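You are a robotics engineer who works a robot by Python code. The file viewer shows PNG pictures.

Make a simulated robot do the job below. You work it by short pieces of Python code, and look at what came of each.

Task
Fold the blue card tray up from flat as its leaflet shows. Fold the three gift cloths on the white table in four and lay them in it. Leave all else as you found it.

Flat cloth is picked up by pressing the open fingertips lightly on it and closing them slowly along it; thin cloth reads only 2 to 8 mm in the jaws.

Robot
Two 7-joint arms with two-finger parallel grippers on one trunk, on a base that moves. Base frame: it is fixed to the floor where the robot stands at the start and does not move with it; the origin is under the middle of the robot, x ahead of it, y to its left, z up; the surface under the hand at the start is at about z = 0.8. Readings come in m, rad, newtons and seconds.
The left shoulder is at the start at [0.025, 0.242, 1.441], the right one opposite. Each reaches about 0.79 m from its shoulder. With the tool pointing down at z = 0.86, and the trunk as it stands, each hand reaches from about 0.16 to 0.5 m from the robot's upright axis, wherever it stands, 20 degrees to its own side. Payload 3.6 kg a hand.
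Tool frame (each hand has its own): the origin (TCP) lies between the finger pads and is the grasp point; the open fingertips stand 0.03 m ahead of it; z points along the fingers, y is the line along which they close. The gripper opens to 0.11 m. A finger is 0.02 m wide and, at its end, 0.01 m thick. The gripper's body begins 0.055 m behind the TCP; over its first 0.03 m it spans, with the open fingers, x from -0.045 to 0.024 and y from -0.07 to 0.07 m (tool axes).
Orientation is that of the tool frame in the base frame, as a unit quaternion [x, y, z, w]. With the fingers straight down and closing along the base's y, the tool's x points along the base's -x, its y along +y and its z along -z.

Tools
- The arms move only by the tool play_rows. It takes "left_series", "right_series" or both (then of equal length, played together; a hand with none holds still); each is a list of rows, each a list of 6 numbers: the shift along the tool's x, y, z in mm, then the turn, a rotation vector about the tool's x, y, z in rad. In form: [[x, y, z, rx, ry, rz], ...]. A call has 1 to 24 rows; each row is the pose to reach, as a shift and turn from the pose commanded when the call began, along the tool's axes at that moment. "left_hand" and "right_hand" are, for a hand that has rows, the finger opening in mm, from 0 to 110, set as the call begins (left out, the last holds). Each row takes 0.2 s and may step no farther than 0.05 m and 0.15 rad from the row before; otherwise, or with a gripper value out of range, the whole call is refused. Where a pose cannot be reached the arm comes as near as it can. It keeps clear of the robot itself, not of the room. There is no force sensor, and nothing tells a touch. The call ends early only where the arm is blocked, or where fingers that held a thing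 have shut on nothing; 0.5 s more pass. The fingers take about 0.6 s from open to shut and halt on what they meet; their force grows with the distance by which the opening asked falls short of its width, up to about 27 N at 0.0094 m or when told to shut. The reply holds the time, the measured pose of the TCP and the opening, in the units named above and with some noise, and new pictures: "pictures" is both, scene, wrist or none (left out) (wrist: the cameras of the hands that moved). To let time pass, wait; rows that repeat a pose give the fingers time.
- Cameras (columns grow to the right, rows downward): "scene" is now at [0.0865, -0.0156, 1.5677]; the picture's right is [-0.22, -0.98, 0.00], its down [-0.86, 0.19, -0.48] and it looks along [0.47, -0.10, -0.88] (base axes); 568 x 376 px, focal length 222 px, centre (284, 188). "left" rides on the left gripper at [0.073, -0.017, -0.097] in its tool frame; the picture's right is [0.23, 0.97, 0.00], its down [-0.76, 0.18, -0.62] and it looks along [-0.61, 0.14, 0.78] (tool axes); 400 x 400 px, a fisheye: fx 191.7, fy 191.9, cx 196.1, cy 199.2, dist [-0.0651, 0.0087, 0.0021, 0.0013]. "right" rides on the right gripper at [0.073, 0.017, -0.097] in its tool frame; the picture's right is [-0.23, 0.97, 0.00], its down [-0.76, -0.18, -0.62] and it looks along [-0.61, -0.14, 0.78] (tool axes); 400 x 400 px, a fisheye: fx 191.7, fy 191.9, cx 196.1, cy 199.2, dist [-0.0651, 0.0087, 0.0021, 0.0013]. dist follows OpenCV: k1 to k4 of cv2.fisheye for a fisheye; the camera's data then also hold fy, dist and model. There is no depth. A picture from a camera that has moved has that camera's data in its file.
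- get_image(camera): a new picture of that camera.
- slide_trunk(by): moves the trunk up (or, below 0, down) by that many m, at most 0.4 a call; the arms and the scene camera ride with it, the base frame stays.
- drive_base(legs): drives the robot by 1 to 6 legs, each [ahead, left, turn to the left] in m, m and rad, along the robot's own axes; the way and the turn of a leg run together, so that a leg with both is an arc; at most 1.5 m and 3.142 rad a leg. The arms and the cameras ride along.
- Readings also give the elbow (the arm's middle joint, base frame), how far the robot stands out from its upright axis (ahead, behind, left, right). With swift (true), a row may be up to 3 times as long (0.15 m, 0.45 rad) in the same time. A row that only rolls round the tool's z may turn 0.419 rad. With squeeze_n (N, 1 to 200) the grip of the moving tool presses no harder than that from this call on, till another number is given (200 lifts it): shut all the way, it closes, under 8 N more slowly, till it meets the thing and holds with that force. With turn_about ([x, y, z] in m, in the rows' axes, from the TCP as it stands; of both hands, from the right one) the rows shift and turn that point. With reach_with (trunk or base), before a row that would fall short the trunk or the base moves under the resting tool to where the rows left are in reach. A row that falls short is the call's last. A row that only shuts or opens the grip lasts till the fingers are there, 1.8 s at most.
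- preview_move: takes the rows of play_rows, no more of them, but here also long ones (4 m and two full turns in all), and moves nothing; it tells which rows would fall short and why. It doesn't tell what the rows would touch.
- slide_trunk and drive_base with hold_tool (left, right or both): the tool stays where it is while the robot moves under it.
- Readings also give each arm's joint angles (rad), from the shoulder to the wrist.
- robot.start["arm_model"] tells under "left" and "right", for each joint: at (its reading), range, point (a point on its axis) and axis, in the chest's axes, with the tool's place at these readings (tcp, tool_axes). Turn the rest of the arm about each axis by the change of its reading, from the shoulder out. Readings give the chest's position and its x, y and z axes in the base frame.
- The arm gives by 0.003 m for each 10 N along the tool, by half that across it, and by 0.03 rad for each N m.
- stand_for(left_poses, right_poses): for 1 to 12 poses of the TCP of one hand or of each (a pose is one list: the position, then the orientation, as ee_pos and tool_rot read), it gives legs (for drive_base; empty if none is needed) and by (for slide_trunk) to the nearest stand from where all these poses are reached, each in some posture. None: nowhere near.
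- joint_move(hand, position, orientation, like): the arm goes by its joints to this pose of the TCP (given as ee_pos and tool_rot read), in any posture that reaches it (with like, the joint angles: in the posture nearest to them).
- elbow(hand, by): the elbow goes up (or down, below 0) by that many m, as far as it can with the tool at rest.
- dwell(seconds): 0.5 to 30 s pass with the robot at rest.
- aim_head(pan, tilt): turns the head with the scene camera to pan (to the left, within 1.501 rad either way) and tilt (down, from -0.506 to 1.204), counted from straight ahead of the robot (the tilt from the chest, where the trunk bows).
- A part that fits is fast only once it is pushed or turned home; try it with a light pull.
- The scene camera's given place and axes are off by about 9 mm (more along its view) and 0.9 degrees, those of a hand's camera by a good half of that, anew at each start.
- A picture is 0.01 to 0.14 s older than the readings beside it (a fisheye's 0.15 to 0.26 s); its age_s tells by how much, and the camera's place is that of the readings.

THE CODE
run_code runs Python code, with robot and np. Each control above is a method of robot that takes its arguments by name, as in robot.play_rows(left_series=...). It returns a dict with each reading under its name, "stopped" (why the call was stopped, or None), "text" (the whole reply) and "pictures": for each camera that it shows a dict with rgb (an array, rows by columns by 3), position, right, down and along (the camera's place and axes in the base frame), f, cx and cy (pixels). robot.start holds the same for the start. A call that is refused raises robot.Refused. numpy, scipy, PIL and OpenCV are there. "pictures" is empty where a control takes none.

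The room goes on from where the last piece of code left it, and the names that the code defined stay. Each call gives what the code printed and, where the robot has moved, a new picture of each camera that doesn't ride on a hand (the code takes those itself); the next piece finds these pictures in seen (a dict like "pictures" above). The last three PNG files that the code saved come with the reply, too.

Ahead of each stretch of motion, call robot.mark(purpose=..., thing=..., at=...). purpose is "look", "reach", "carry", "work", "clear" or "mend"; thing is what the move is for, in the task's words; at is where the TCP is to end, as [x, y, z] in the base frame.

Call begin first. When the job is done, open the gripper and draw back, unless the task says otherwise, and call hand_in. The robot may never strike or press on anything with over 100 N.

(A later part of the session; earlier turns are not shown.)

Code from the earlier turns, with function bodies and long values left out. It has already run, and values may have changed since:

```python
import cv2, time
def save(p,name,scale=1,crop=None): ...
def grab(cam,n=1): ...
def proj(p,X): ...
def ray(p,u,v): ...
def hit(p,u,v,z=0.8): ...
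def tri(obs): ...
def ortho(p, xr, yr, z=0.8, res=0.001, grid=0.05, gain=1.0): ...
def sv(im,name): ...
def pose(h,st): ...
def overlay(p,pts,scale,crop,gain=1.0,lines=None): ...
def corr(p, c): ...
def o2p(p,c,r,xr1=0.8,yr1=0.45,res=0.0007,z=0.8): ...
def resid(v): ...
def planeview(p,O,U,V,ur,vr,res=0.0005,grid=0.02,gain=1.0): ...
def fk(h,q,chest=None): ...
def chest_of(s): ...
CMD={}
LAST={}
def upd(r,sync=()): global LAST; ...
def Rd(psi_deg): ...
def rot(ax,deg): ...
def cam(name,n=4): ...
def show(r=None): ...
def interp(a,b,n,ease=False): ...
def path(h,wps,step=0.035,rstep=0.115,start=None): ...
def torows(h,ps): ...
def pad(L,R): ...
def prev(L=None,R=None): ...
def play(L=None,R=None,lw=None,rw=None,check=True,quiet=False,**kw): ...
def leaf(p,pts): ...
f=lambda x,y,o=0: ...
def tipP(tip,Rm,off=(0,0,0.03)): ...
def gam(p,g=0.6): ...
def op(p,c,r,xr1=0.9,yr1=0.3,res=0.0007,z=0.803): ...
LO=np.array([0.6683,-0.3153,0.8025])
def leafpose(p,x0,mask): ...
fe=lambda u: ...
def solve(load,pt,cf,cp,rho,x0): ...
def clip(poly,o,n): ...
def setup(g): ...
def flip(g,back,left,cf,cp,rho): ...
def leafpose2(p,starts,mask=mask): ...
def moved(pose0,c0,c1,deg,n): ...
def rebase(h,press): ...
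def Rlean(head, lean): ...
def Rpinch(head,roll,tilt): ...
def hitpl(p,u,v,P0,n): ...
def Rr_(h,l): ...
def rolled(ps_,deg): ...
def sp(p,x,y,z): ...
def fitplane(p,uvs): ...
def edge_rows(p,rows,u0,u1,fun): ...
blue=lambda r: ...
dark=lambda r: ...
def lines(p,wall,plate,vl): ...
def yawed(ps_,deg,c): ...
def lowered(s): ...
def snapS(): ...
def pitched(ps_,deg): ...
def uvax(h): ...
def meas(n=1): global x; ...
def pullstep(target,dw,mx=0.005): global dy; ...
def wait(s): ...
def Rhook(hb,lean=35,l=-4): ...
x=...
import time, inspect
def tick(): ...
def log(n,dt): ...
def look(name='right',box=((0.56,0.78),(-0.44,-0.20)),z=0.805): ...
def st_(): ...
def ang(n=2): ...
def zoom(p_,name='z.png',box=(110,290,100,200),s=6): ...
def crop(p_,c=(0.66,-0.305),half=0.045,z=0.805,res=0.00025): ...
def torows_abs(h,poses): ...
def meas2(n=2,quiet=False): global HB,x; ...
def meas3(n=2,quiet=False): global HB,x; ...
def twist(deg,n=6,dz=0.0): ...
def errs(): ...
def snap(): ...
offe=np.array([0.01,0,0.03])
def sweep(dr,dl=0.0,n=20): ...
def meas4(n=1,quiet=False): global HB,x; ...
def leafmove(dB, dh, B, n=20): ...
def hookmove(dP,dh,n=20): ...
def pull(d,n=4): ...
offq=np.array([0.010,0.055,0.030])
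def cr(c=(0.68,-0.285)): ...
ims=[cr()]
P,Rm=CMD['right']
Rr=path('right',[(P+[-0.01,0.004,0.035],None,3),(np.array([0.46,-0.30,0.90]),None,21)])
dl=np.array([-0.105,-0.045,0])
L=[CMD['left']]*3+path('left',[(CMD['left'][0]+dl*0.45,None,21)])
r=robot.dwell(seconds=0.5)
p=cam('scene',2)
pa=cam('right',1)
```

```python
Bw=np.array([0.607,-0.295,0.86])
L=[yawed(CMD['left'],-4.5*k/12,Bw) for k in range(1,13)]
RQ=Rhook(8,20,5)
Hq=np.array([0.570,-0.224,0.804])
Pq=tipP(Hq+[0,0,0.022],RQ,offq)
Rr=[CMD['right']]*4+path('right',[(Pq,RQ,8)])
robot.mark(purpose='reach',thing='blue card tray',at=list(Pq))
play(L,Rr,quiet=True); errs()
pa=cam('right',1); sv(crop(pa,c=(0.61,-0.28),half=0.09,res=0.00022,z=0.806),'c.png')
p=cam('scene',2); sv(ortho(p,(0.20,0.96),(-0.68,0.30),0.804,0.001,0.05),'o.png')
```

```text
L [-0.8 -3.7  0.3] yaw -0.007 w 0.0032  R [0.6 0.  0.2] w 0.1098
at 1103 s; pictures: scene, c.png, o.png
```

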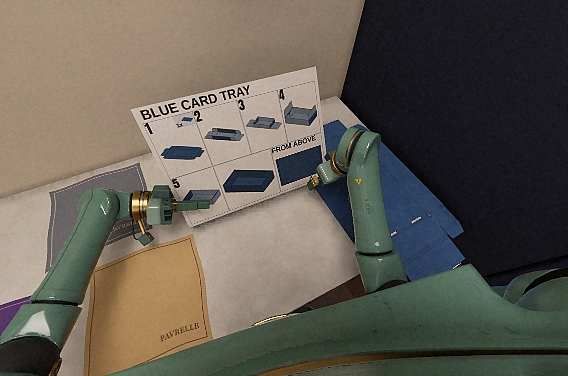

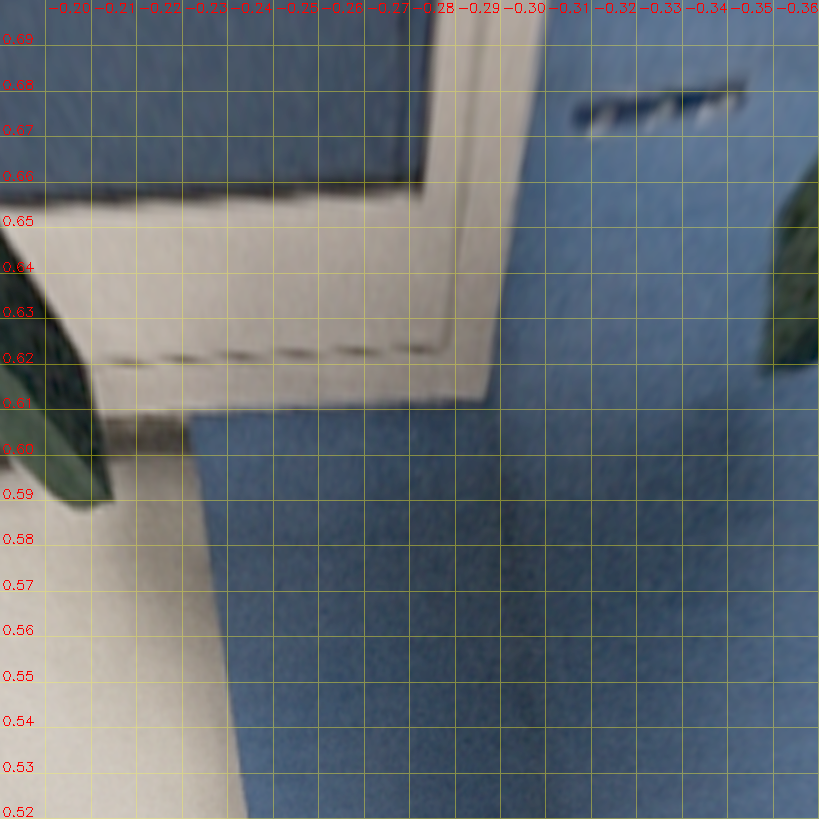

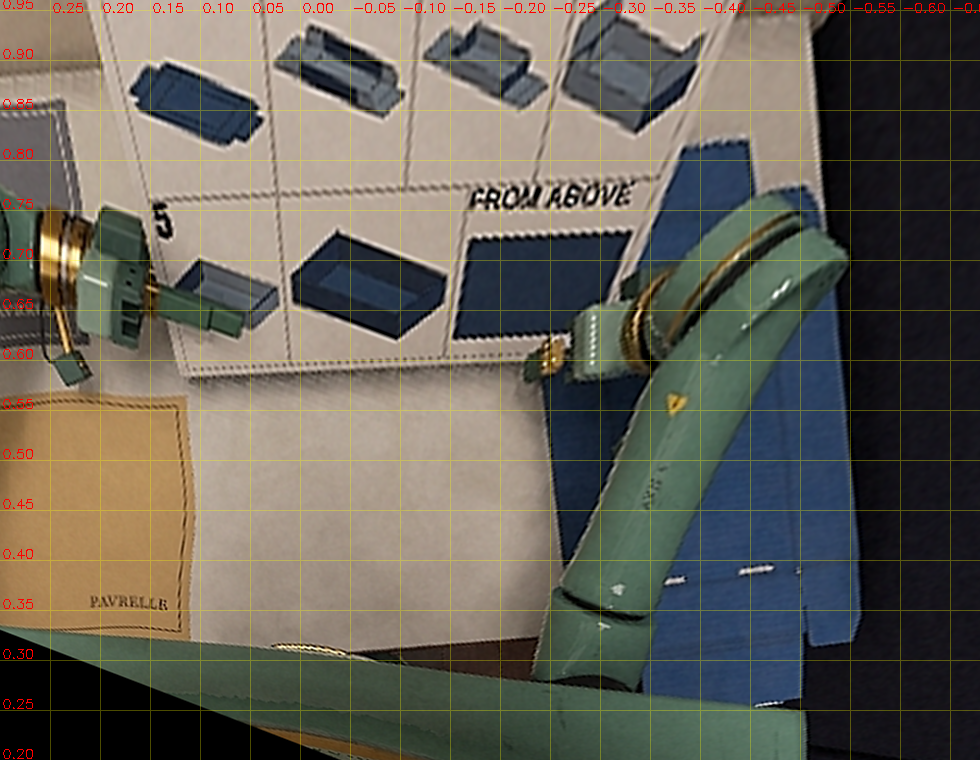

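```python
wait(0.5); errs()
Hq=np.array([0.579,-0.2315,0.804])
Pq=tipP(Hq+[0,0,-0.005],RQ,offq)
robot.mark(purpose='work',thing='blue card tray',at=list(Pq))
play(None,path('right',[(Pq+[0,0,0.012],RQ,2),(Pq,RQ,3)]),quiet=True); errs()
def cr(c=(0.63,-0.28)): return crop(cam('right',1),c=c,half=0.065,res=0.00036,z=0.806)
ims=[cr()]
lu,lv=uvax(3.0)
pull(0.007); pull(0.007); ims.append(cr())
for i in range(4):
    wait(4); errs(); ims.append(cr())
sv(np.vstack([np.hstack(ims[:3]),np.hstack(ims[3:])]),'seq.png')
```

```text
L [-0.4 -4.1  0. ] yaw -0.008 w 0.0032  R [0.5 0.  0.2] w 0.1098
   L [-0.7 -4.3  0.5] yaw -0.008 w 0.0032  R [ 0.5 -0.4  3.9] w 0.1096
   L [-1.6 -6.   0.6] yaw -0.009 w 0.0032  R [0.4 0.  3.9] w 0.109
   L [-1.9 -9.1  0.3] yaw -0.009 w 0.0033  R [0.2 2.6 3.6] w 0.11
   L [-2.2 -9.1  0.3] yaw -0.009 w 0.0032  R [0.2 2.6 3.5] w 0.11
   L [-1.6 -9.   0.5] yaw -0.012 w 0.0032  R [0.5 2.6 3.4] w 0.11
   L [-1.4 -8.8  0.5] yaw -0.014 w 0.0032  R [0.7 2.6 3.3] w 0.11
   L [-1.  -8.6  0.7] yaw -0.014 w 0.0032  R [0.7 2.6 3.3] w 0.11
at 1123 s; pictures: scene, seq.png
```

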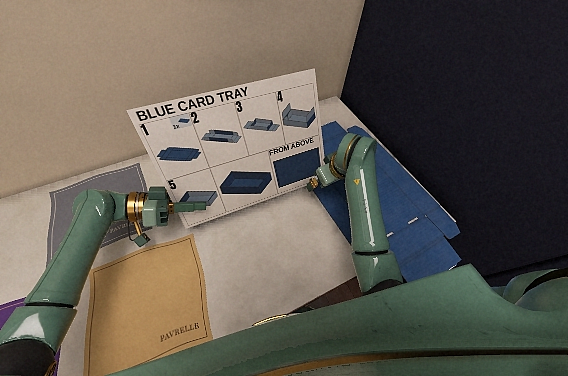

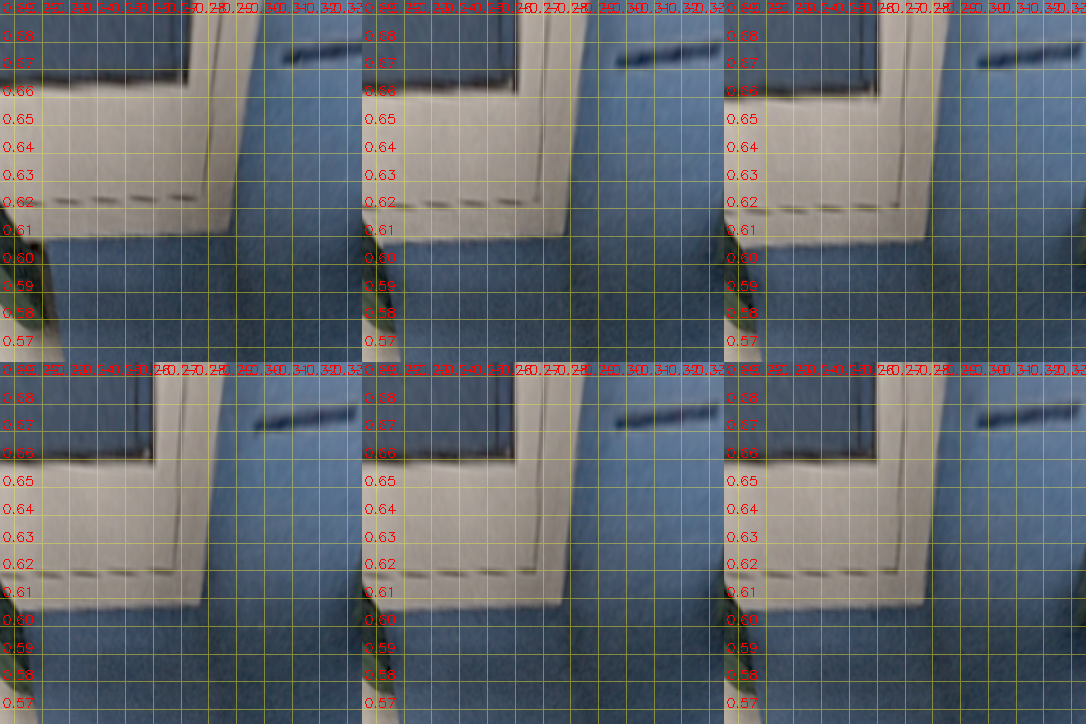

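```python
pull(0.0045); pull(0.0045); wait(2); errs()
def cr2(n=2): return crop(cam('right',n),c=(0.64,-0.285),half=0.055,res=0.0002,z=0.806)
a=cr2()
for i in range(6):
    wait(10); errs()
b=cr2(); sv(np.hstack([a,b]),'seq.png')
```

```text
L [ -1.7 -11.5  -0.2] yaw -0.011 w 0.0033  R [0.5 3.4 3.3] w 0.11
   L [ -2.3 -13.1  -0.1] yaw -0.011 w 0.0033  R [0.4 5.7 3.2] w 0.11
   L [ -2.1 -12.9   0. ] yaw -0.012 w 0.0032  R [0.5 5.9 3.1] w 0.11
   L [ -1.7 -12.3   0.2] yaw -0.013 w 0.0032  R [0.6 5.9 3.1] w 0.1101
   L [ -1.7 -12.    0.2] yaw -0.013 w 0.0031  R [0.5 5.9 3. ] w 0.1101
   L [ -1.8 -11.8   0.1] yaw -0.011 w 0.0031  R [0.5 5.9 2.9] w 0.1101
   L [ -1.7 -11.5   0.1] yaw -0.013 w 0.003  R [0.4 6.  2.9] w 0.1101
   L [ -1.6 -11.1   0.2] yaw -0.013 w 0.003  R [0.4 6.  2.9] w 0.1101
   L [ -1.5 -10.8   0.2] yaw -0.013 w 0.0029  R [0.3 6.  2.9] w 0.1101
at 1188 s; pictures: scene, seq.png
```

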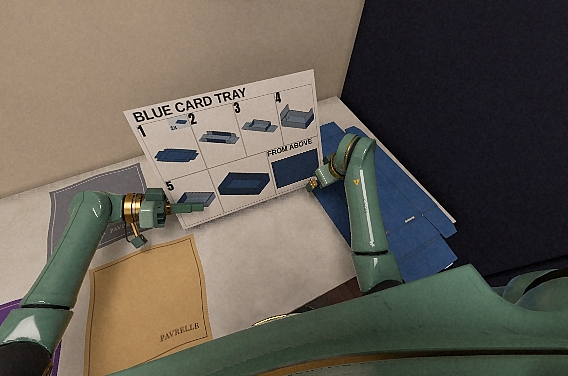

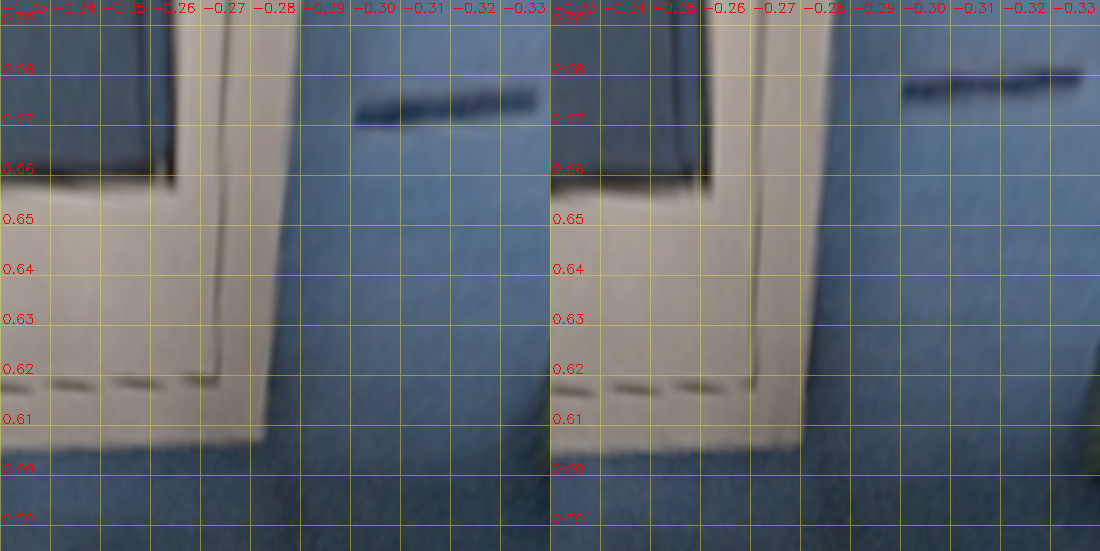

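```python
def ey(): 
    d=pose('left',LAST)[0]-CMD['left'][0]; return d@(-lu)*1000
def hold(T,target=-15.0,dt=10,verbose=3):
    t0=time.time(); k=0
    for i in range(int(T/dt)):
        e=ey()
        d=np.clip((e-target)*1.5,0,4.0)/1000
        if d>0.0004: play(path('left',[(CMD['left'][0]-d*lu,None,2)]),None,quiet=True,check=False)
        wait(dt)
        if i%verbose==0 or i==int(T/dt)-1:
            print('t %.0f Ly %.1f'%(LAST['t'],pose('left',LAST)[0][1]*1000),end=''); errs()
        eR=(pose('right',LAST)[0]-CMD['right'][0])*1000
        if eR[2]>6 or eR[1]<4 or ey()>-8: print('change!'); errs(); break
    print('real %.0f'%(time.time()-t0))
robot.mark(purpose='work',thing='blue card tray',at=list(CMD['left'][0]-0.06*lu))
a=b; hold(90); b=cr2(); sv(np.hstack([a,b]),'seq.png')
```

```text
t 1198 Ly 97.6   L [ -2.  -13.4  -0.5] yaw -0.012 w 0.0029  R [0.3 6.8 2.8] w 0.1101
t 1231 Ly 105.1   L [ -2.1 -13.   -1. ] yaw -0.010 w 0.0029  R [-0.   9.2  1.7] w 0.1101
t 1263 Ly 112.3   L [ -1.5 -13.9  -1.3] yaw -0.008 w 0.0029  R [ 0.1 10.5  1.3] w 0.1101
t 1284 Ly 116.2   L [ -2.1 -13.4  -1.4] yaw -0.009 w 0.0029  R [ 0.2 10.4  1.3] w 0.1101
real 179
at 1284 s; pictures: scene, seq.png
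```

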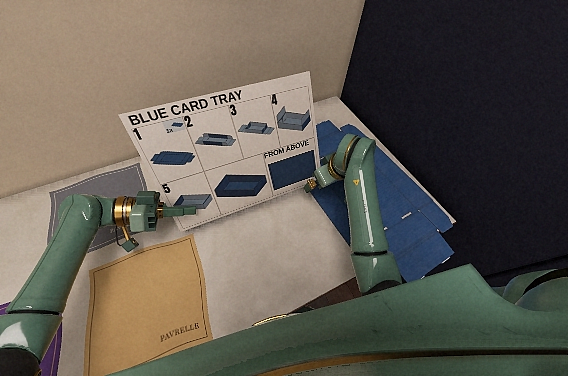

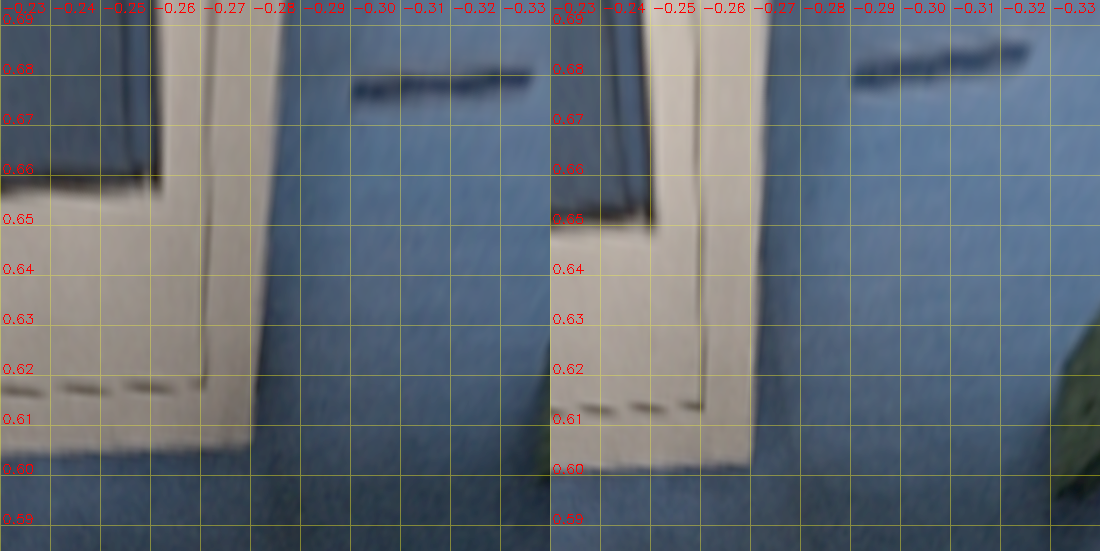

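```python
pa=cam('right',4); save(pa,'r.png',2)
o=ortho(pa,(0.50,0.70),(-0.36,-0.18),0.806,0.00022,0.0).astype(float)
g=o[...,2]+o[...,1]; g=cv2.GaussianBlur(g,(0,0),3); bg=cv2.GaussianBlur(g,(0,0),25)
e=np.clip(128+1500*(g/bg-1),0,255).astype(np.uint8)
sv(np.hstack([crop(pa,c=(0.60,-0.27),half=0.09,res=0.0003,z=0.806)[:600],cv2.cvtColor(cv2.resize(e[45:863],(600,600)),cv2.COLOR_GRAY2RGB)]),'c.png')
print(x)
x[:3]=np.array([0.600,-0.275,0.8025])-LO; x[3:6]=[0,0,0]
HB=100; m=meas4(2); show()
```

```text
[-0.0089  0.0026  0.0015 -0.0168  0.0071 -0.0109  1.0494 -2.7443]
t 1284 blank 98.35 leaflet 3.24 gamma 95.11 | B 0.6006 -0.2731 0.8025 | uB 120.9 89.2 vB 94.5 (n 55) | TCP in plate 23.6 fit 6.81
left [0.6051 0.1162 0.8626] err mm [ -2.1 -13.4  -1.4] rot err [ 0.014 -0.019 -0.009] w 0.0029 elbow [0.353, 0.3621, 0.9689] q [0.394, 0.483, -0.34, 1.353, 2.307, -1.689, -0.515]
right [ 0.584  -0.2731  0.8363] err mm [ 0.2 10.4  1.3] rot err [0.041 0.001 0.019] w 0.1101 elbow [0.2488, -0.211, 0.9259] q [0.211, -0.134, 0.094, 1.897, 2.412, 2.005, 2.117]
t 1284.1 stopped None base [0.1509, 0.0017, -0.103] out [0.51, 0.3, 0.45, 0.3] chest [0.1908, -0.0013, 1.2329]
at 1284 s; pictures: r.png, c.png
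```

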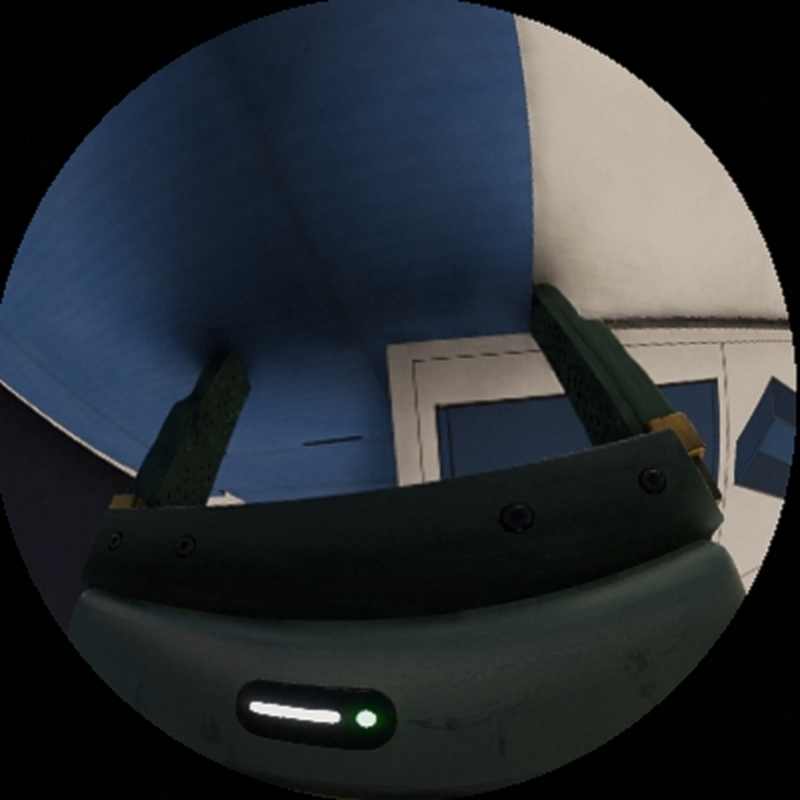

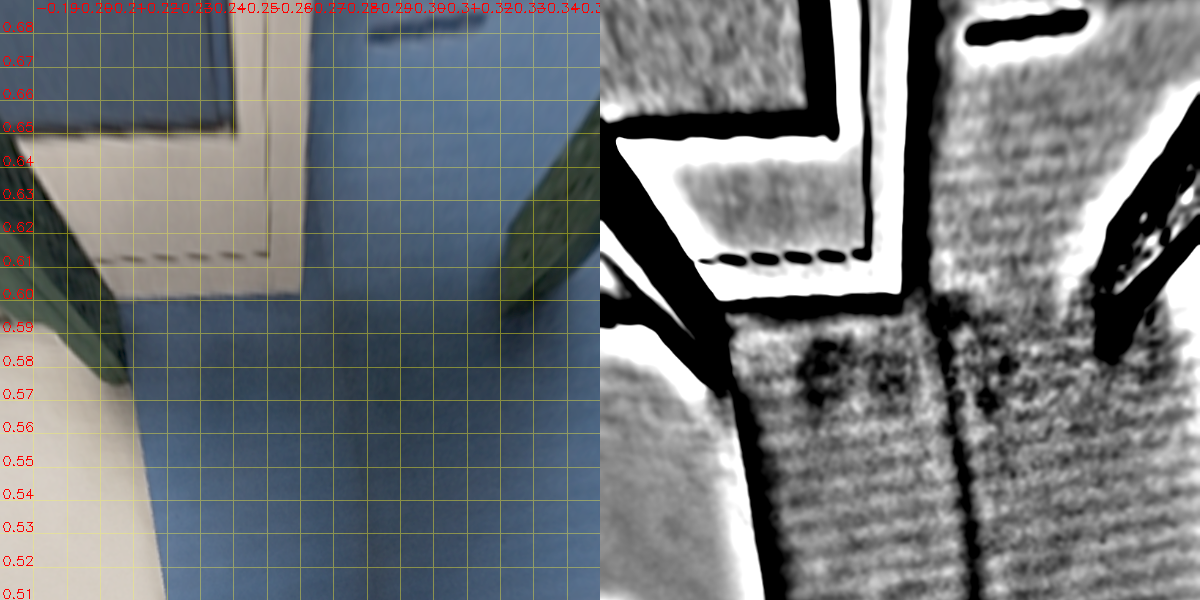

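```python
def hold(T,target=-13.6,dt=6):
    t0=LAST['t']; ok=True
    while LAST['t']-t0<T:
        e=ey(); d=np.clip((e-target)*1.4,0,2.0)/1000
        if d>0.0003: play(path('left',[(CMD['left'][0]-d*lu,None,1)]),None,quiet=True,check=False)
        wait(dt)
        eR=(pose('right',LAST)[0]-CMD['right'][0])*1000
        if eR[2]>6 or eR[1]<4 or ey()>-8: print('change!'); ok=False; break
    print('t %.0f Ly %.1f'%(LAST['t'],pose('left',LAST)[0][1]*1000),end=''); errs(); return ok
def view():
    pa=cam('right',3)
    o=ortho(pa,(0.51,0.69),(-0.36,-0.18),0.806,0.0003,0.0).astype(float)
    g=o[...,2]+o[...,1]; g=cv2.GaussianBlur(g,(0,0),2.5); bg=cv2.GaussianBlur(g,(0,0),20)
    e=np.clip(128+1200*(g/bg-1),0,255).astype(np.uint8)
    sv(np.hstack([crop(pa,c=(0.60,-0.27),half=0.09,res=0.0003,z=0.806)[:600,:600],cv2.cvtColor(e[:600,:600],cv2.COLOR_GRAY2RGB)]),'c.png')
for i in range(3):
    ok=hold(50); m=meas4(1)
    if not ok: break
view()
```

```text
t 1339 Ly 118.0   L [ -1.9 -13.5  -0.8] yaw -0.008 w 0.0029  R [-0.1  9.8  1.2] w 0.1101
t 1339 blank 99.15 leaflet 3.23 gamma 95.93 | B 0.6005 -0.2713 0.8022 | uB 68.4 89.6 vB 96.5 (n 56) | TCP in plate 23.6 fit 6.87
t 1391 Ly 134.9   L [  0.6 -10.6  -0.2] yaw 0.021 w 0.0037  R [-0.5  8.5  1.7] w 0.1101
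t 1391 blank 104.50 leaflet 6.89 gamma 97.61 | B 0.6269 -0.2638 0.8041 | uB 64.3 65.5 vB 99.5 (n 52) | TCP in plate 13.7 fit 6.61
t 1444 Ly 151.9   L [ 1.  -9.6 -0.2] yaw 0.018 w 0.0054  R [-1.   7.3  2.1] w 0.1101
t 1444 blank 110.15 leaflet 9.71 gamma 100.43 | B 0.6456 -0.2519 0.8060 | uB 159.3 160.4 vB 103.5 (n 52) | TCP in plate 7.4 fit 7.43
at 1444 s; pictures: scene, c.png
```

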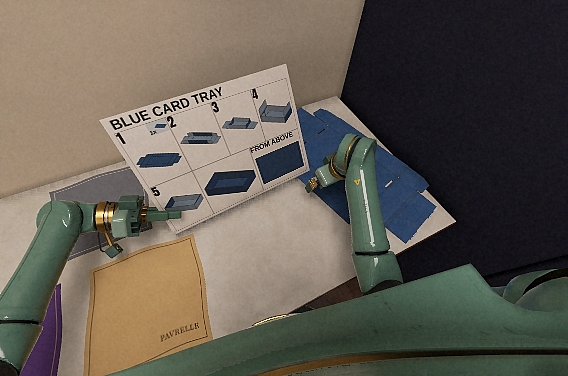

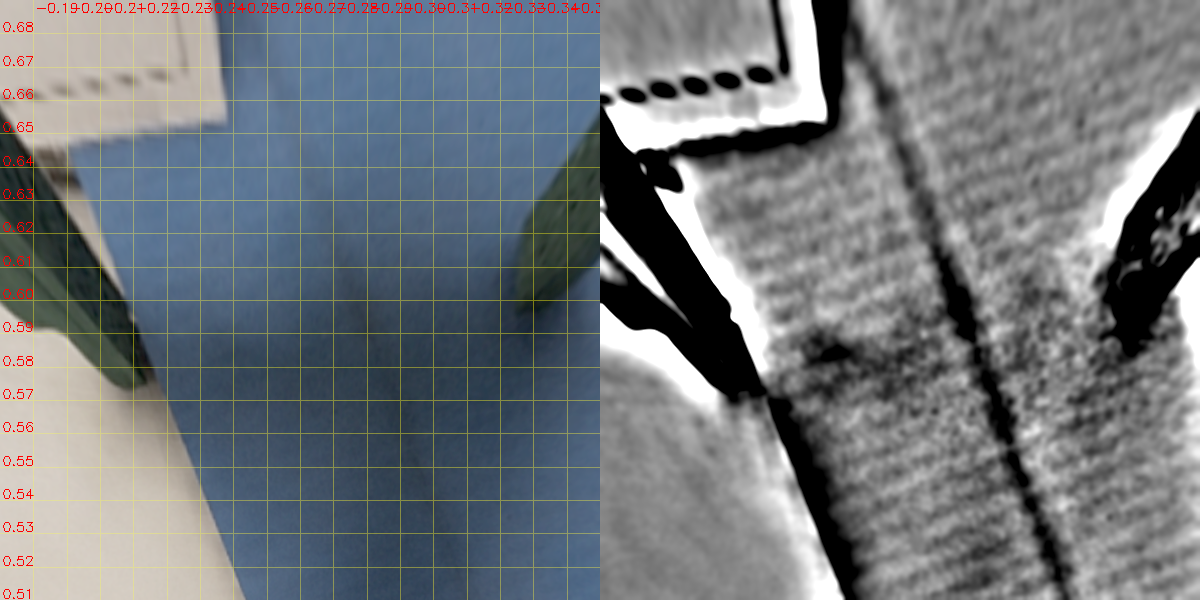

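```python
robot.mark(purpose='mend',thing='leaflet',at=list(CMD['left'][0]))
pull(-0.012,4)
P,Rm=CMD['right']
play(None,path('right',[(P+[-0.005,0.008,0.035],None,3),(np.array([0.56,-0.36,0.885]),Rhook(35,20,2),5)]),quiet=True,rw=110); errs()
play(path('left',[(CMD['left'][0],None,1)]),None,lw=14,quiet=True); wait(0.5); upd(LAST,('left',))
m=meas4(2); show()
lu,lv=uvax(m['hl']); d=CMD['left'][0]-m['B']; print('TCP rel', d@lu, d@lv, d[2])
yv=CMD['left'][1][:,1]; print('hand heading',np.degrees(np.arctan2(yv[1],yv[0])), yv)
```

```text
L [1.6 0.3 0.6] yaw 0.020 w 0.0052  R [-0.4  5.7  2.4] w 0.11
   L [ 0.2 -3.2  0.8] yaw -0.020 w 0.0027  R [-0.1  1.2 -0.5] w 0.1098
t 1449 blank 103.73 leaflet 2.72 gamma 101.01 | B 0.5981 -0.2587 0.8018 | uB 52.7 51.6 vB 101.8 (n 66) | TCP in plate 7.6 fit 6.90
left [0.6065 0.1465 0.8648] err mm [0. 0. 0.] rot err [0. 0. 0.] w 0.0138 elbow [0.353, 0.3779, 0.9759] q [0.394, 0.538, -0.325, 1.321, 2.393, -1.747, -0.525]
right [ 0.5598 -0.3588  0.8845] err mm [-0.2  1.2 -0.5] rot err [ 0.003  0.    -0.002] w 0.1098 elbow [0.2581, -0.307, 0.9321] q [0.278, 0.154, 0.258, 1.941, 2.616, 2.414, 1.419]
t 1449.3 stopped None base [0.1509, 0.0017, -0.103] out [0.5, 0.3, 0.47, 0.41] chest [0.1908, -0.0014, 1.2324]
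TCP rel -0.40438423813536706 0.027640193182519774 0.06302019689828509
hand heading 2.7569224702813564 [ 0.8577  0.0413 -0.5125]
at 1449 s; pictures: scene
```

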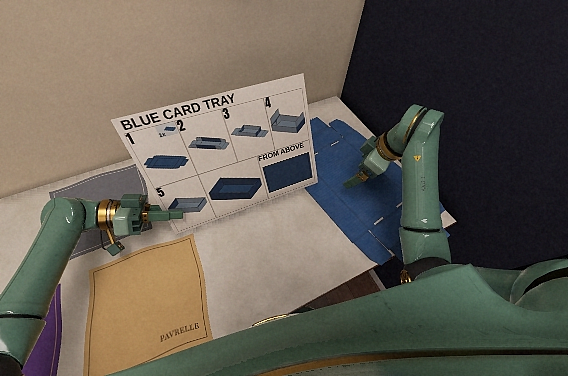

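```python
P,Rm=CMD['left']
robot.mark(purpose='carry',thing='leaflet',at=[0.66,0.09,0.863])
play(path('left',[(P+0.031*lu+[0,0,-0.001],None,4)]),None,quiet=True); errs()
play([CMD['left']]*3,None,lw=0,quiet=True); errs()
B=m['B']
play(leafmove((0.006,-0.005),-4.0,B,12),None,quiet=True); errs()
B=B+[0.006,-0.005,0]
if abs(ey())<2.5:
    play(leafmove((0.006,-0.018),-1.5,B,8),None,quiet=True); errs()
x[:3]+=[0.012,-0.023,0]; x[5]-=np.radians(5.5); HB=98.5
m=meas4(2); sv(ortho(m['p'],(0.20,0.96),(-0.68,0.30),0.804,0.001,0.05),'o.png')
```

```text
L [ 0.  -0.2  0.9] yaw 0.001 w 0.0138  R [-0.2  1.3 -0.5] w 0.1098
   L [-0.5 -0.   0.3] yaw 0.001 w 0.0029  R [-0.2  1.2 -0.5] w 0.1098
   L [-0.3 -0.8  0.2] yaw 0.001 w 0.0029  R [-0.1  1.3 -0.5] w 0.1098
   L [-0.3 -0.3 -0.2] yaw 0.005 w 0.0029  R [ 0.   1.1 -0.6] w 0.1098
t 1456 blank 98.93 leaflet -2.40 gamma 101.33 | B 0.6103 -0.2884 0.8018 | uB 53.8 53.2 vB 101.8 (n 67) | TCP in plate 32.5 fit 7.75
at 1456 s; pictures: scene, o.png
```

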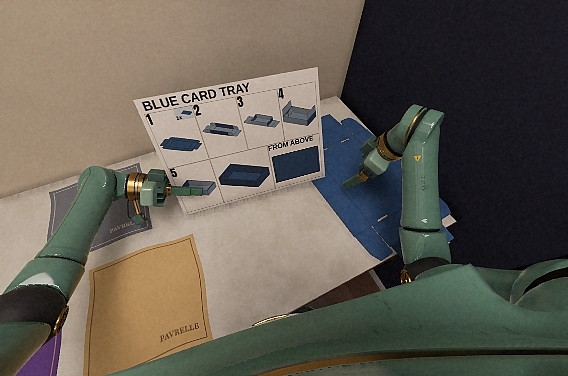

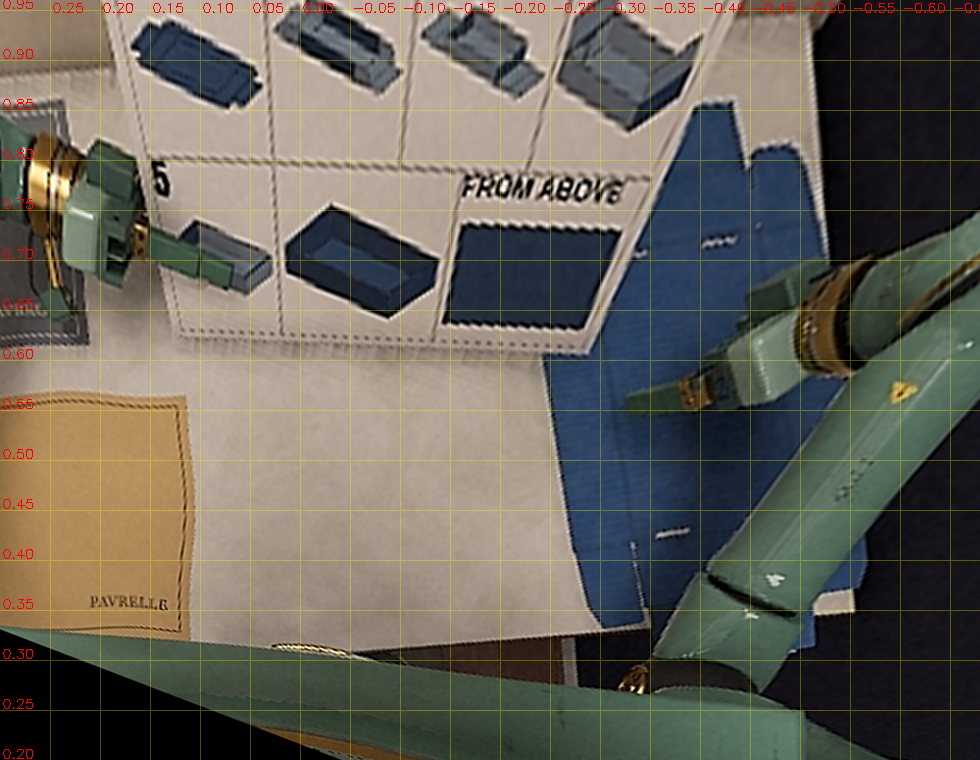

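```python
RP=Rhook(45,18,0)
tip=np.array([0.615,-0.362,0.808])
Pd=tipP(tip,RP,offe)
robot.mark(purpose='work',thing='blue card tray',at=list(Pd))
play(None,path('right',[(Pd+[0,0,0.012],RP,4),(Pd+[0,0,-0.003],RP,4)]),rw=0,quiet=True); errs()
e=(pose('right',LAST)[0]-CMD['right'][0])[2]
play(None,path('right',[(CMD['right'][0]+[0,0,-(0.0095-max(e,0))],RP,3)]),quiet=True); errs()
wait(2); errs(); show()
pa=cam('right',1); save(pa,'r.png',2)
```

```text
L [-0.8 -0.2 -0.1] yaw 0.006 w 0.0029  R [0.4 1.2 3.2] w 0.0
   L [-1.1 -0.2  0. ] yaw 0.006 w 0.0029  R [0.3 1.2 9.3] w 0.0
   L [-1.2  0.1  0.2] yaw 0.007 w 0.0029  R [0.5 1.4 9.3] w 0.0
left [0.6546 0.09   0.864 ] err mm [-1.2  0.1  0.2] rot err [-0.003 -0.004  0.007] w 0.0029 elbow [0.4211, 0.317, 0.9919] q [0.66, 0.361, -0.436, 0.984, 2.363, -1.843, -0.567]
right [ 0.6157 -0.3604  0.8396] err mm [0.5 1.4 9.3] rot err [ 0.004 -0.008 -0.002] w 0.0 elbow [0.3241, -0.2729, 0.9509] q [0.49, 0.014, 0.368, 1.55, 2.517, 2.257, 1.138]
t 1461.3 stopped None base [0.1509, 0.0017, -0.103] out [0.57, 0.3, 0.41, 0.42] chest [0.1892, -0.0, 1.2326]
at 1461 s; pictures: scene, r.png
```

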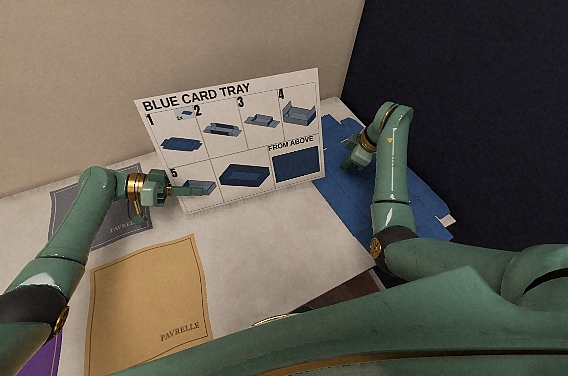

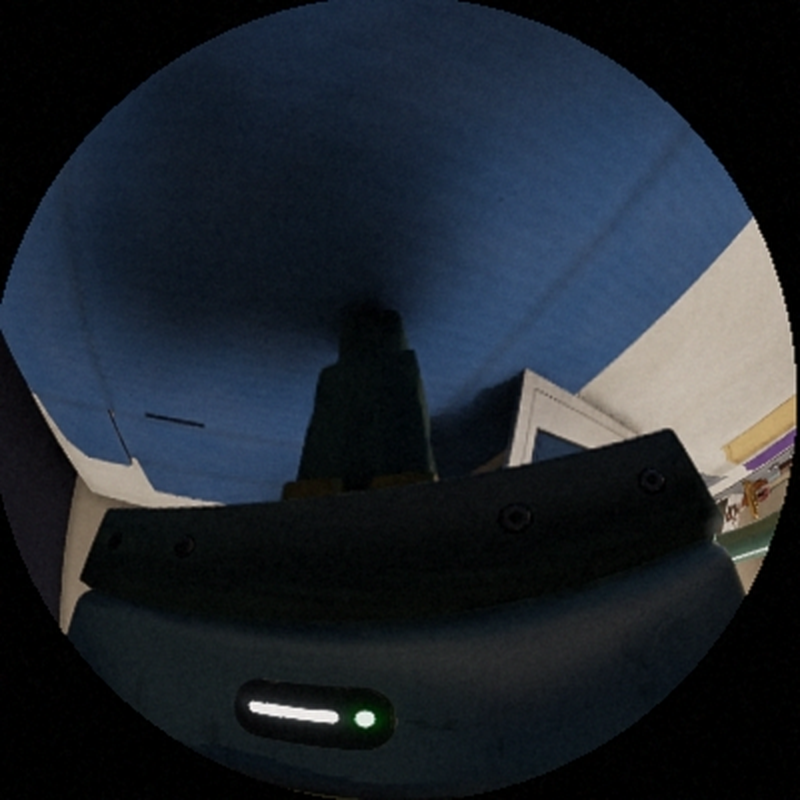

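```python
lu,lv=uvax(-3.0)
def hold(T,target=-9.0,dt=6,mx=1.5):
    t0=LAST['t']; ok=True
    while LAST['t']-t0<T:
        e=ey(); d=np.clip((e-target)*1.4,0,mx)/1000
        if d>0.0003: play(path('left',[(CMD['left'][0]-d*lu,None,1)]),None,quiet=True,check=False)
        wait(dt)
        if ey()>target*0.55: print('change!'); ok=False; break
    print('t %.0f Ly %.1f'%(LAST['t'],pose('left',LAST)[0][1]*1000),end=''); errs(); return ok
robot.mark(purpose='work',thing='blue card tray',at=list(CMD['left'][0]-0.055*lu))
m=meas4(1)
pull(0.005); pull(0.004); pull(0.003)
for i in range(3):
    ok=hold(36); m=meas4(1)
    if not ok: break
pa=cam('right',1); save(pa,'r.png',2)
```

```text
t 1461 blank 98.79 leaflet -2.21 gamma 101.00 | B 0.6105 -0.2879 0.8011 | uB 53.3 52.2 vB 101.8 (n 66) | TCP in plate 32.7 fit 7.82
   L [-1.8 -4.2  0. ] yaw 0.010 w 0.0029  R [0.6 2.  9.2] w 0.0
   L [-2.7 -6.3 -0.1] yaw 0.009 w 0.0029  R [0.5 3.4 9.3] w 0.0
   L [-2.8 -7.8 -0.1] yaw 0.009 w 0.0029  R [0.7 4.6 9.4] w 0.0
t 1504 Ly 105.5   L [-2.1 -5.3  0. ] yaw 0.009 w 0.0029  R [1.8 5.9 9.2] w 0.0
t 1504 blank 99.49 leaflet -2.25 gamma 101.73 | B 0.6090 -0.2745 0.8013 | uB 49.5 49.1 vB 103.3 (n 65) | TCP in plate 30.5 fit 7.72
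change!
t 1523 Ly 110.4   L [-1.6 -4.9  0.1] yaw 0.008 w 0.0029  R [2.4 6.  9.3] w 0.0
t 1523 blank 99.47 leaflet -2.32 gamma 101.79 | B 0.6093 -0.2705 0.8010 | uB 48.9 48.6 vB 103.9 (n 65) | TCP in plate 29.6 fit 7.69
at 1523 s; pictures: scene, r.png
```

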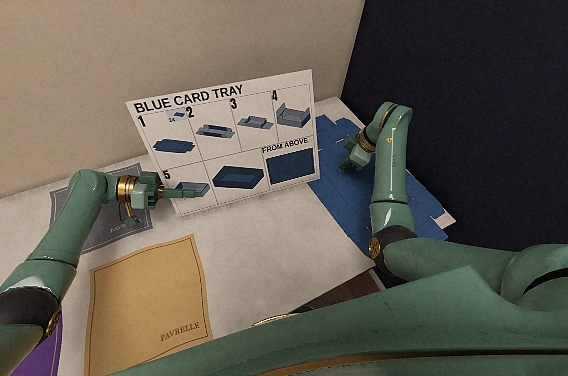

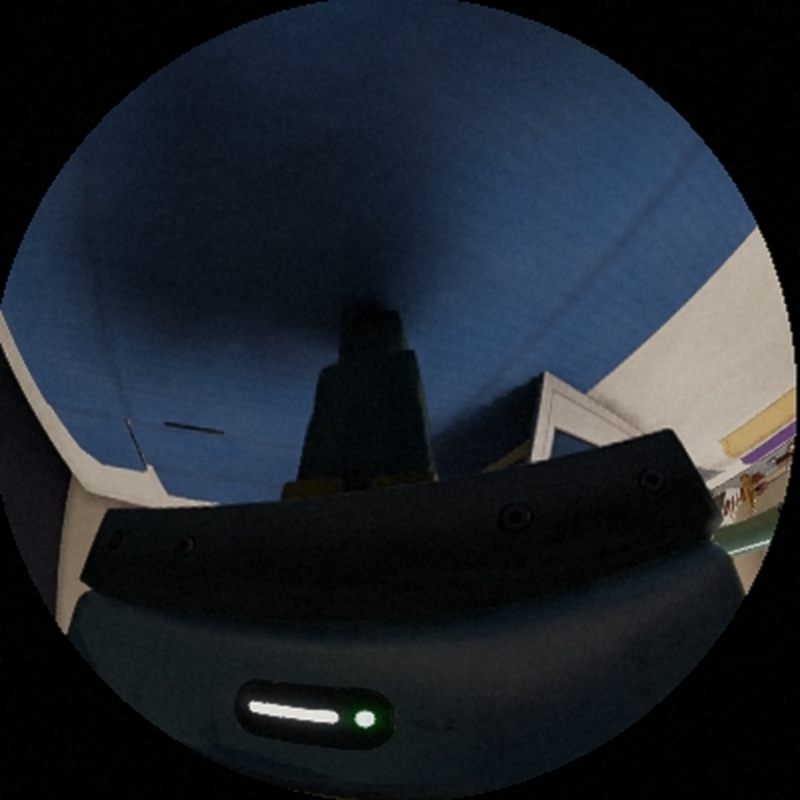

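```python
robot.mark(purpose='reach',thing='blue card tray',at=[0.58,-0.28,0.86])
pull(-0.010,3)
P,Rm=CMD['right']
RQ=Rhook(9.5,20,4)
Hq=np.array([0.578,-0.232,0.804]); Pq=tipP(Hq+[0,0,0.020],RQ,offq)
Rr=path('right',[(P+[-0.003,0,0.028],None,3),(Pq+[-0.01,-0.01,0.005],RQ,7),(Pq,RQ,2)])
L=[CMD['left']]*3+path('left',[(CMD['left'][0]+0.010*lu+[-0.004,0,0],None,6)])
play(L[:3],Rr[:3],quiet=True); play(L[3:],Rr[3:],rw=110,quiet=True); errs()
x[1]-=0.015
m=meas4(1)
pa=cam('right',2); sv(crop(pa,c=(0.60,-0.27),half=0.08,res=0.0002,z=0.806),'c.png')
```

```text
L [-0.5  2.5  0.6] yaw 0.005 w 0.0029  R [1.6 3.7 9.1] w 0.0
   L [ 0.   0.8 -0.3] yaw 0.006 w 0.0029  R [ 0.   0.8 -0.4] w 0.1096
t 1529 blank 99.29 leaflet -2.43 gamma 101.72 | B 0.6053 -0.2846 0.8013 | uB 48.9 84.4 vB 104.4 (n 56) | TCP in plate 29.7 fit 7.57
at 1529 s; pictures: scene, c.png
```

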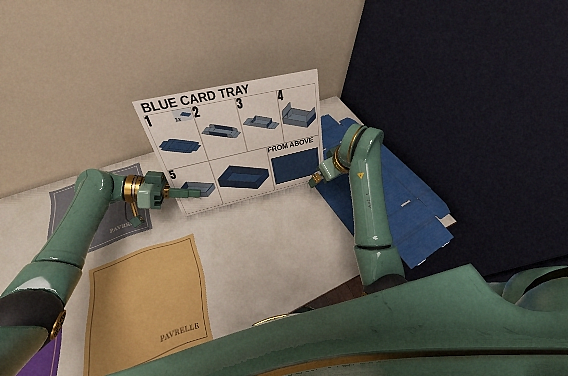

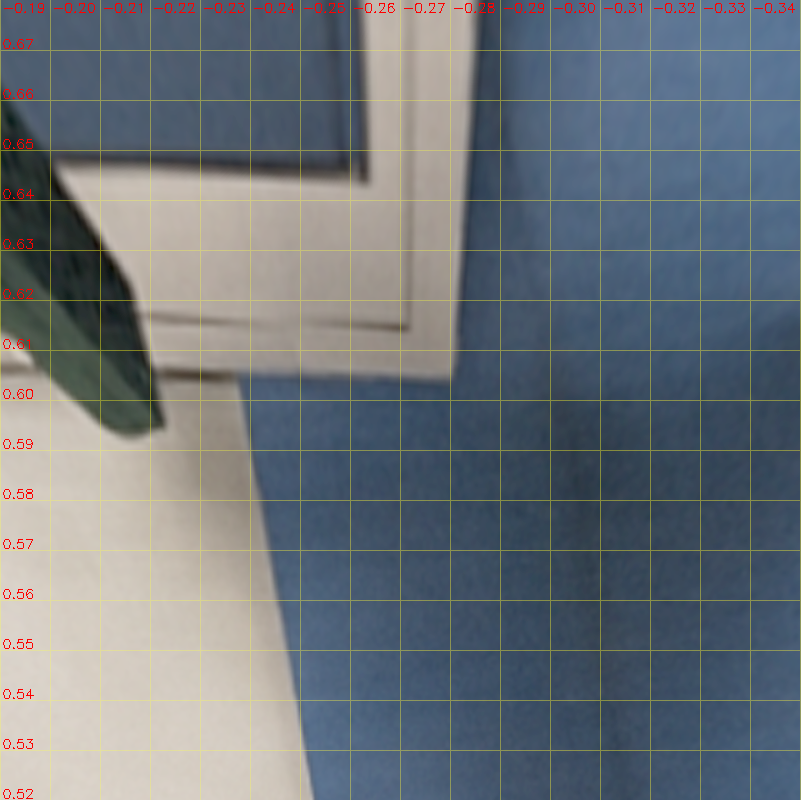

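```python
Hq=np.array([0.578,-0.2375,0.804]); Pq=tipP(Hq+[0,0,-0.0055],RQ,offq)
robot.mark(purpose='work',thing='blue card tray',at=list(Pq))
play(None,path('right',[(Pq+[0,0,0.012],RQ,2),(Pq,RQ,3)]),quiet=True); errs()
def rmove(d,dh=0.0,n=2):
    P,Rm=CMD['right']; q=yawed((P,Rm),dh,P+Rm@offq)
    play(None,path('right',[(q[0]+np.array(d,float),q[1],n)]),quiet=True,check=False)
for k in range(4):
    if ey()>-8.0: rmove([0,-0.006,0],0,3); errs()
for i in range(4):
    ok=hold(20,target=-9.5,dt=5); m=meas4(1)
    if not ok: break
view()
```

```text
L [-0.4  0.9 -0.2] yaw 0.006 w 0.0029  R [0.5 0.2 3.8] w 0.109
   L [-0.8  1.4 -0.5] yaw 0.005 w 0.0029  R [0.8 4.6 3.1] w 0.11
   L [-0.5 -1.4  0.1] yaw 0.013 w 0.0029  R [0.  2.6 2.9] w 0.11
   L [ 0.3 -2.8 -0.2] yaw 0.024 w 0.0029  R [0.2 4.7 2.6] w 0.11
   L [ 0.3 -2.8 -0.4] yaw 0.023 w 0.0029  R [ 0.2 10.3  2.5] w 0.1101
change!
t 1539 Ly 92.3   L [ 0.2 -4.5 -0.6] yaw 0.023 w 0.0029  R [0.7 9.7 2.7] w 0.1101
t 1539 blank 100.51 leaflet -1.16 gamma 101.67 | B 0.6159 -0.2896 0.8007 | uB 121.1 48.4 vB 104.2 (n 55) | TCP in plate 29.5 fit 7.48
at 1539 s; pictures: scene, c.png
```

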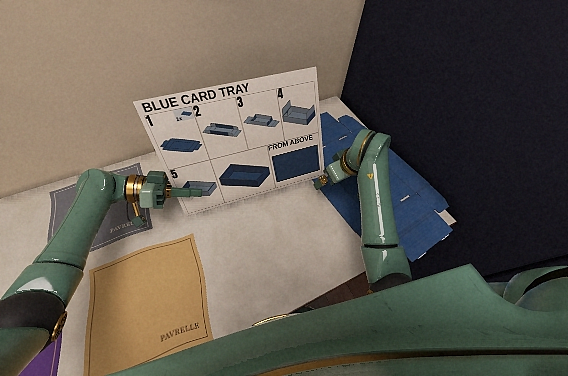

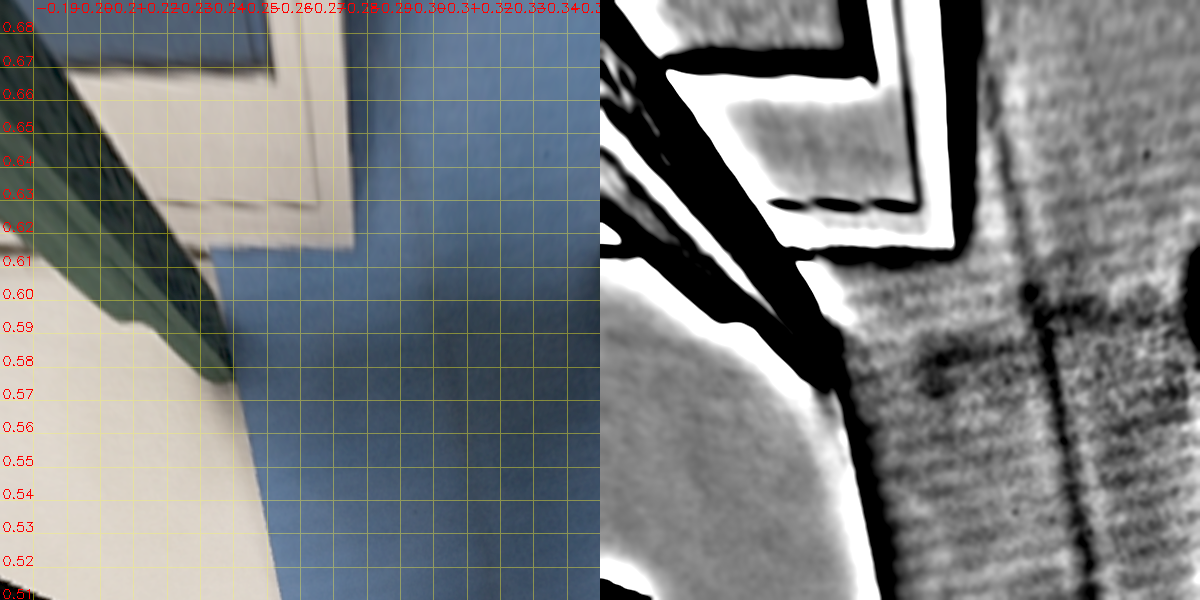

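```python
rmove([0,0.003,0],1.0,2); errs()
pull(0.004); pull(0.003)
for i in range(5):
    ok=hold(20,target=-9.0,dt=5); m=meas4(1)
    if not ok or m['hl']>1.5: break
view()
```

```text
L [ 0.2 -4.5 -0.6] yaw 0.023 w 0.0029  R [0.2 6.5 2.4] w 0.11
   L [-0.9 -7.  -0.5] yaw 0.025 w 0.0029  R [0.5 7.  2.3] w 0.1101
   L [-0.8 -8.7 -0.6] yaw 0.024 w 0.0029  R [1.1 8.4 2.8] w 0.1101
t 1563 Ly 97.7   L [-1.1 -8.4 -0.7] yaw 0.020 w 0.0029  R [0.7 9.8 2.8] w 0.1101
t 1563 blank 101.48 leaflet -1.05 gamma 102.53 | B 0.6138 -0.2847 0.8015 | uB 155.8 45.2 vB 105.6 (n 54) | TCP in plate 28.9 fit 7.72
t 1584 Ly 99.0   L [-0.9 -8.9 -0.8] yaw 0.016 w 0.0029  R [ 0.5 10.2  2.8] w 0.1101
t 1584 blank 101.65 leaflet -1.23 gamma 102.88 | B 0.6135 -0.2835 0.8009 | uB 148.0 45.3 vB 106.4 (n 53) | TCP in plate 28.8 fit 7.74
t 1604 Ly 99.6   L [-0.8 -8.7 -0.7] yaw 0.015 w 0.0029  R [ 0.4 10.   3.2] w 0.1101
t 1604 blank 101.65 leaflet -1.39 gamma 103.04 | B 0.6126 -0.2827 0.8009 | uB 118.8 44.6 vB 107.3 (n 53) | TCP in plate 28.9 fit 7.72
t 1625 Ly 101.2   L [-1.1 -8.5 -0.7] yaw 0.015 w 0.0029  R [ 0.2 10.   3.6] w 0.1101
t 1625 blank 101.99 leaflet -1.47 gamma 103.47 | B 0.6115 -0.2815 0.8008 | uB 118.7 43.4 vB 107.9 (n 53) | TCP in plate 28.4 fit 7.66
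t 1646 Ly 101.9   L [-1.1 -8.9 -0.8] yaw 0.012 w 0.0029  R [ 0.2 10.2  3.6] w 0.1101
t 1646 blank 101.90 leaflet -1.59 gamma 103.49 | B 0.6105 -0.2806 0.8009 | uB 117.6 42.2 vB 109.0 (n 52) | TCP in plate 28.5 fit 7.69
at 1646 s; pictures: scene, c.png
```

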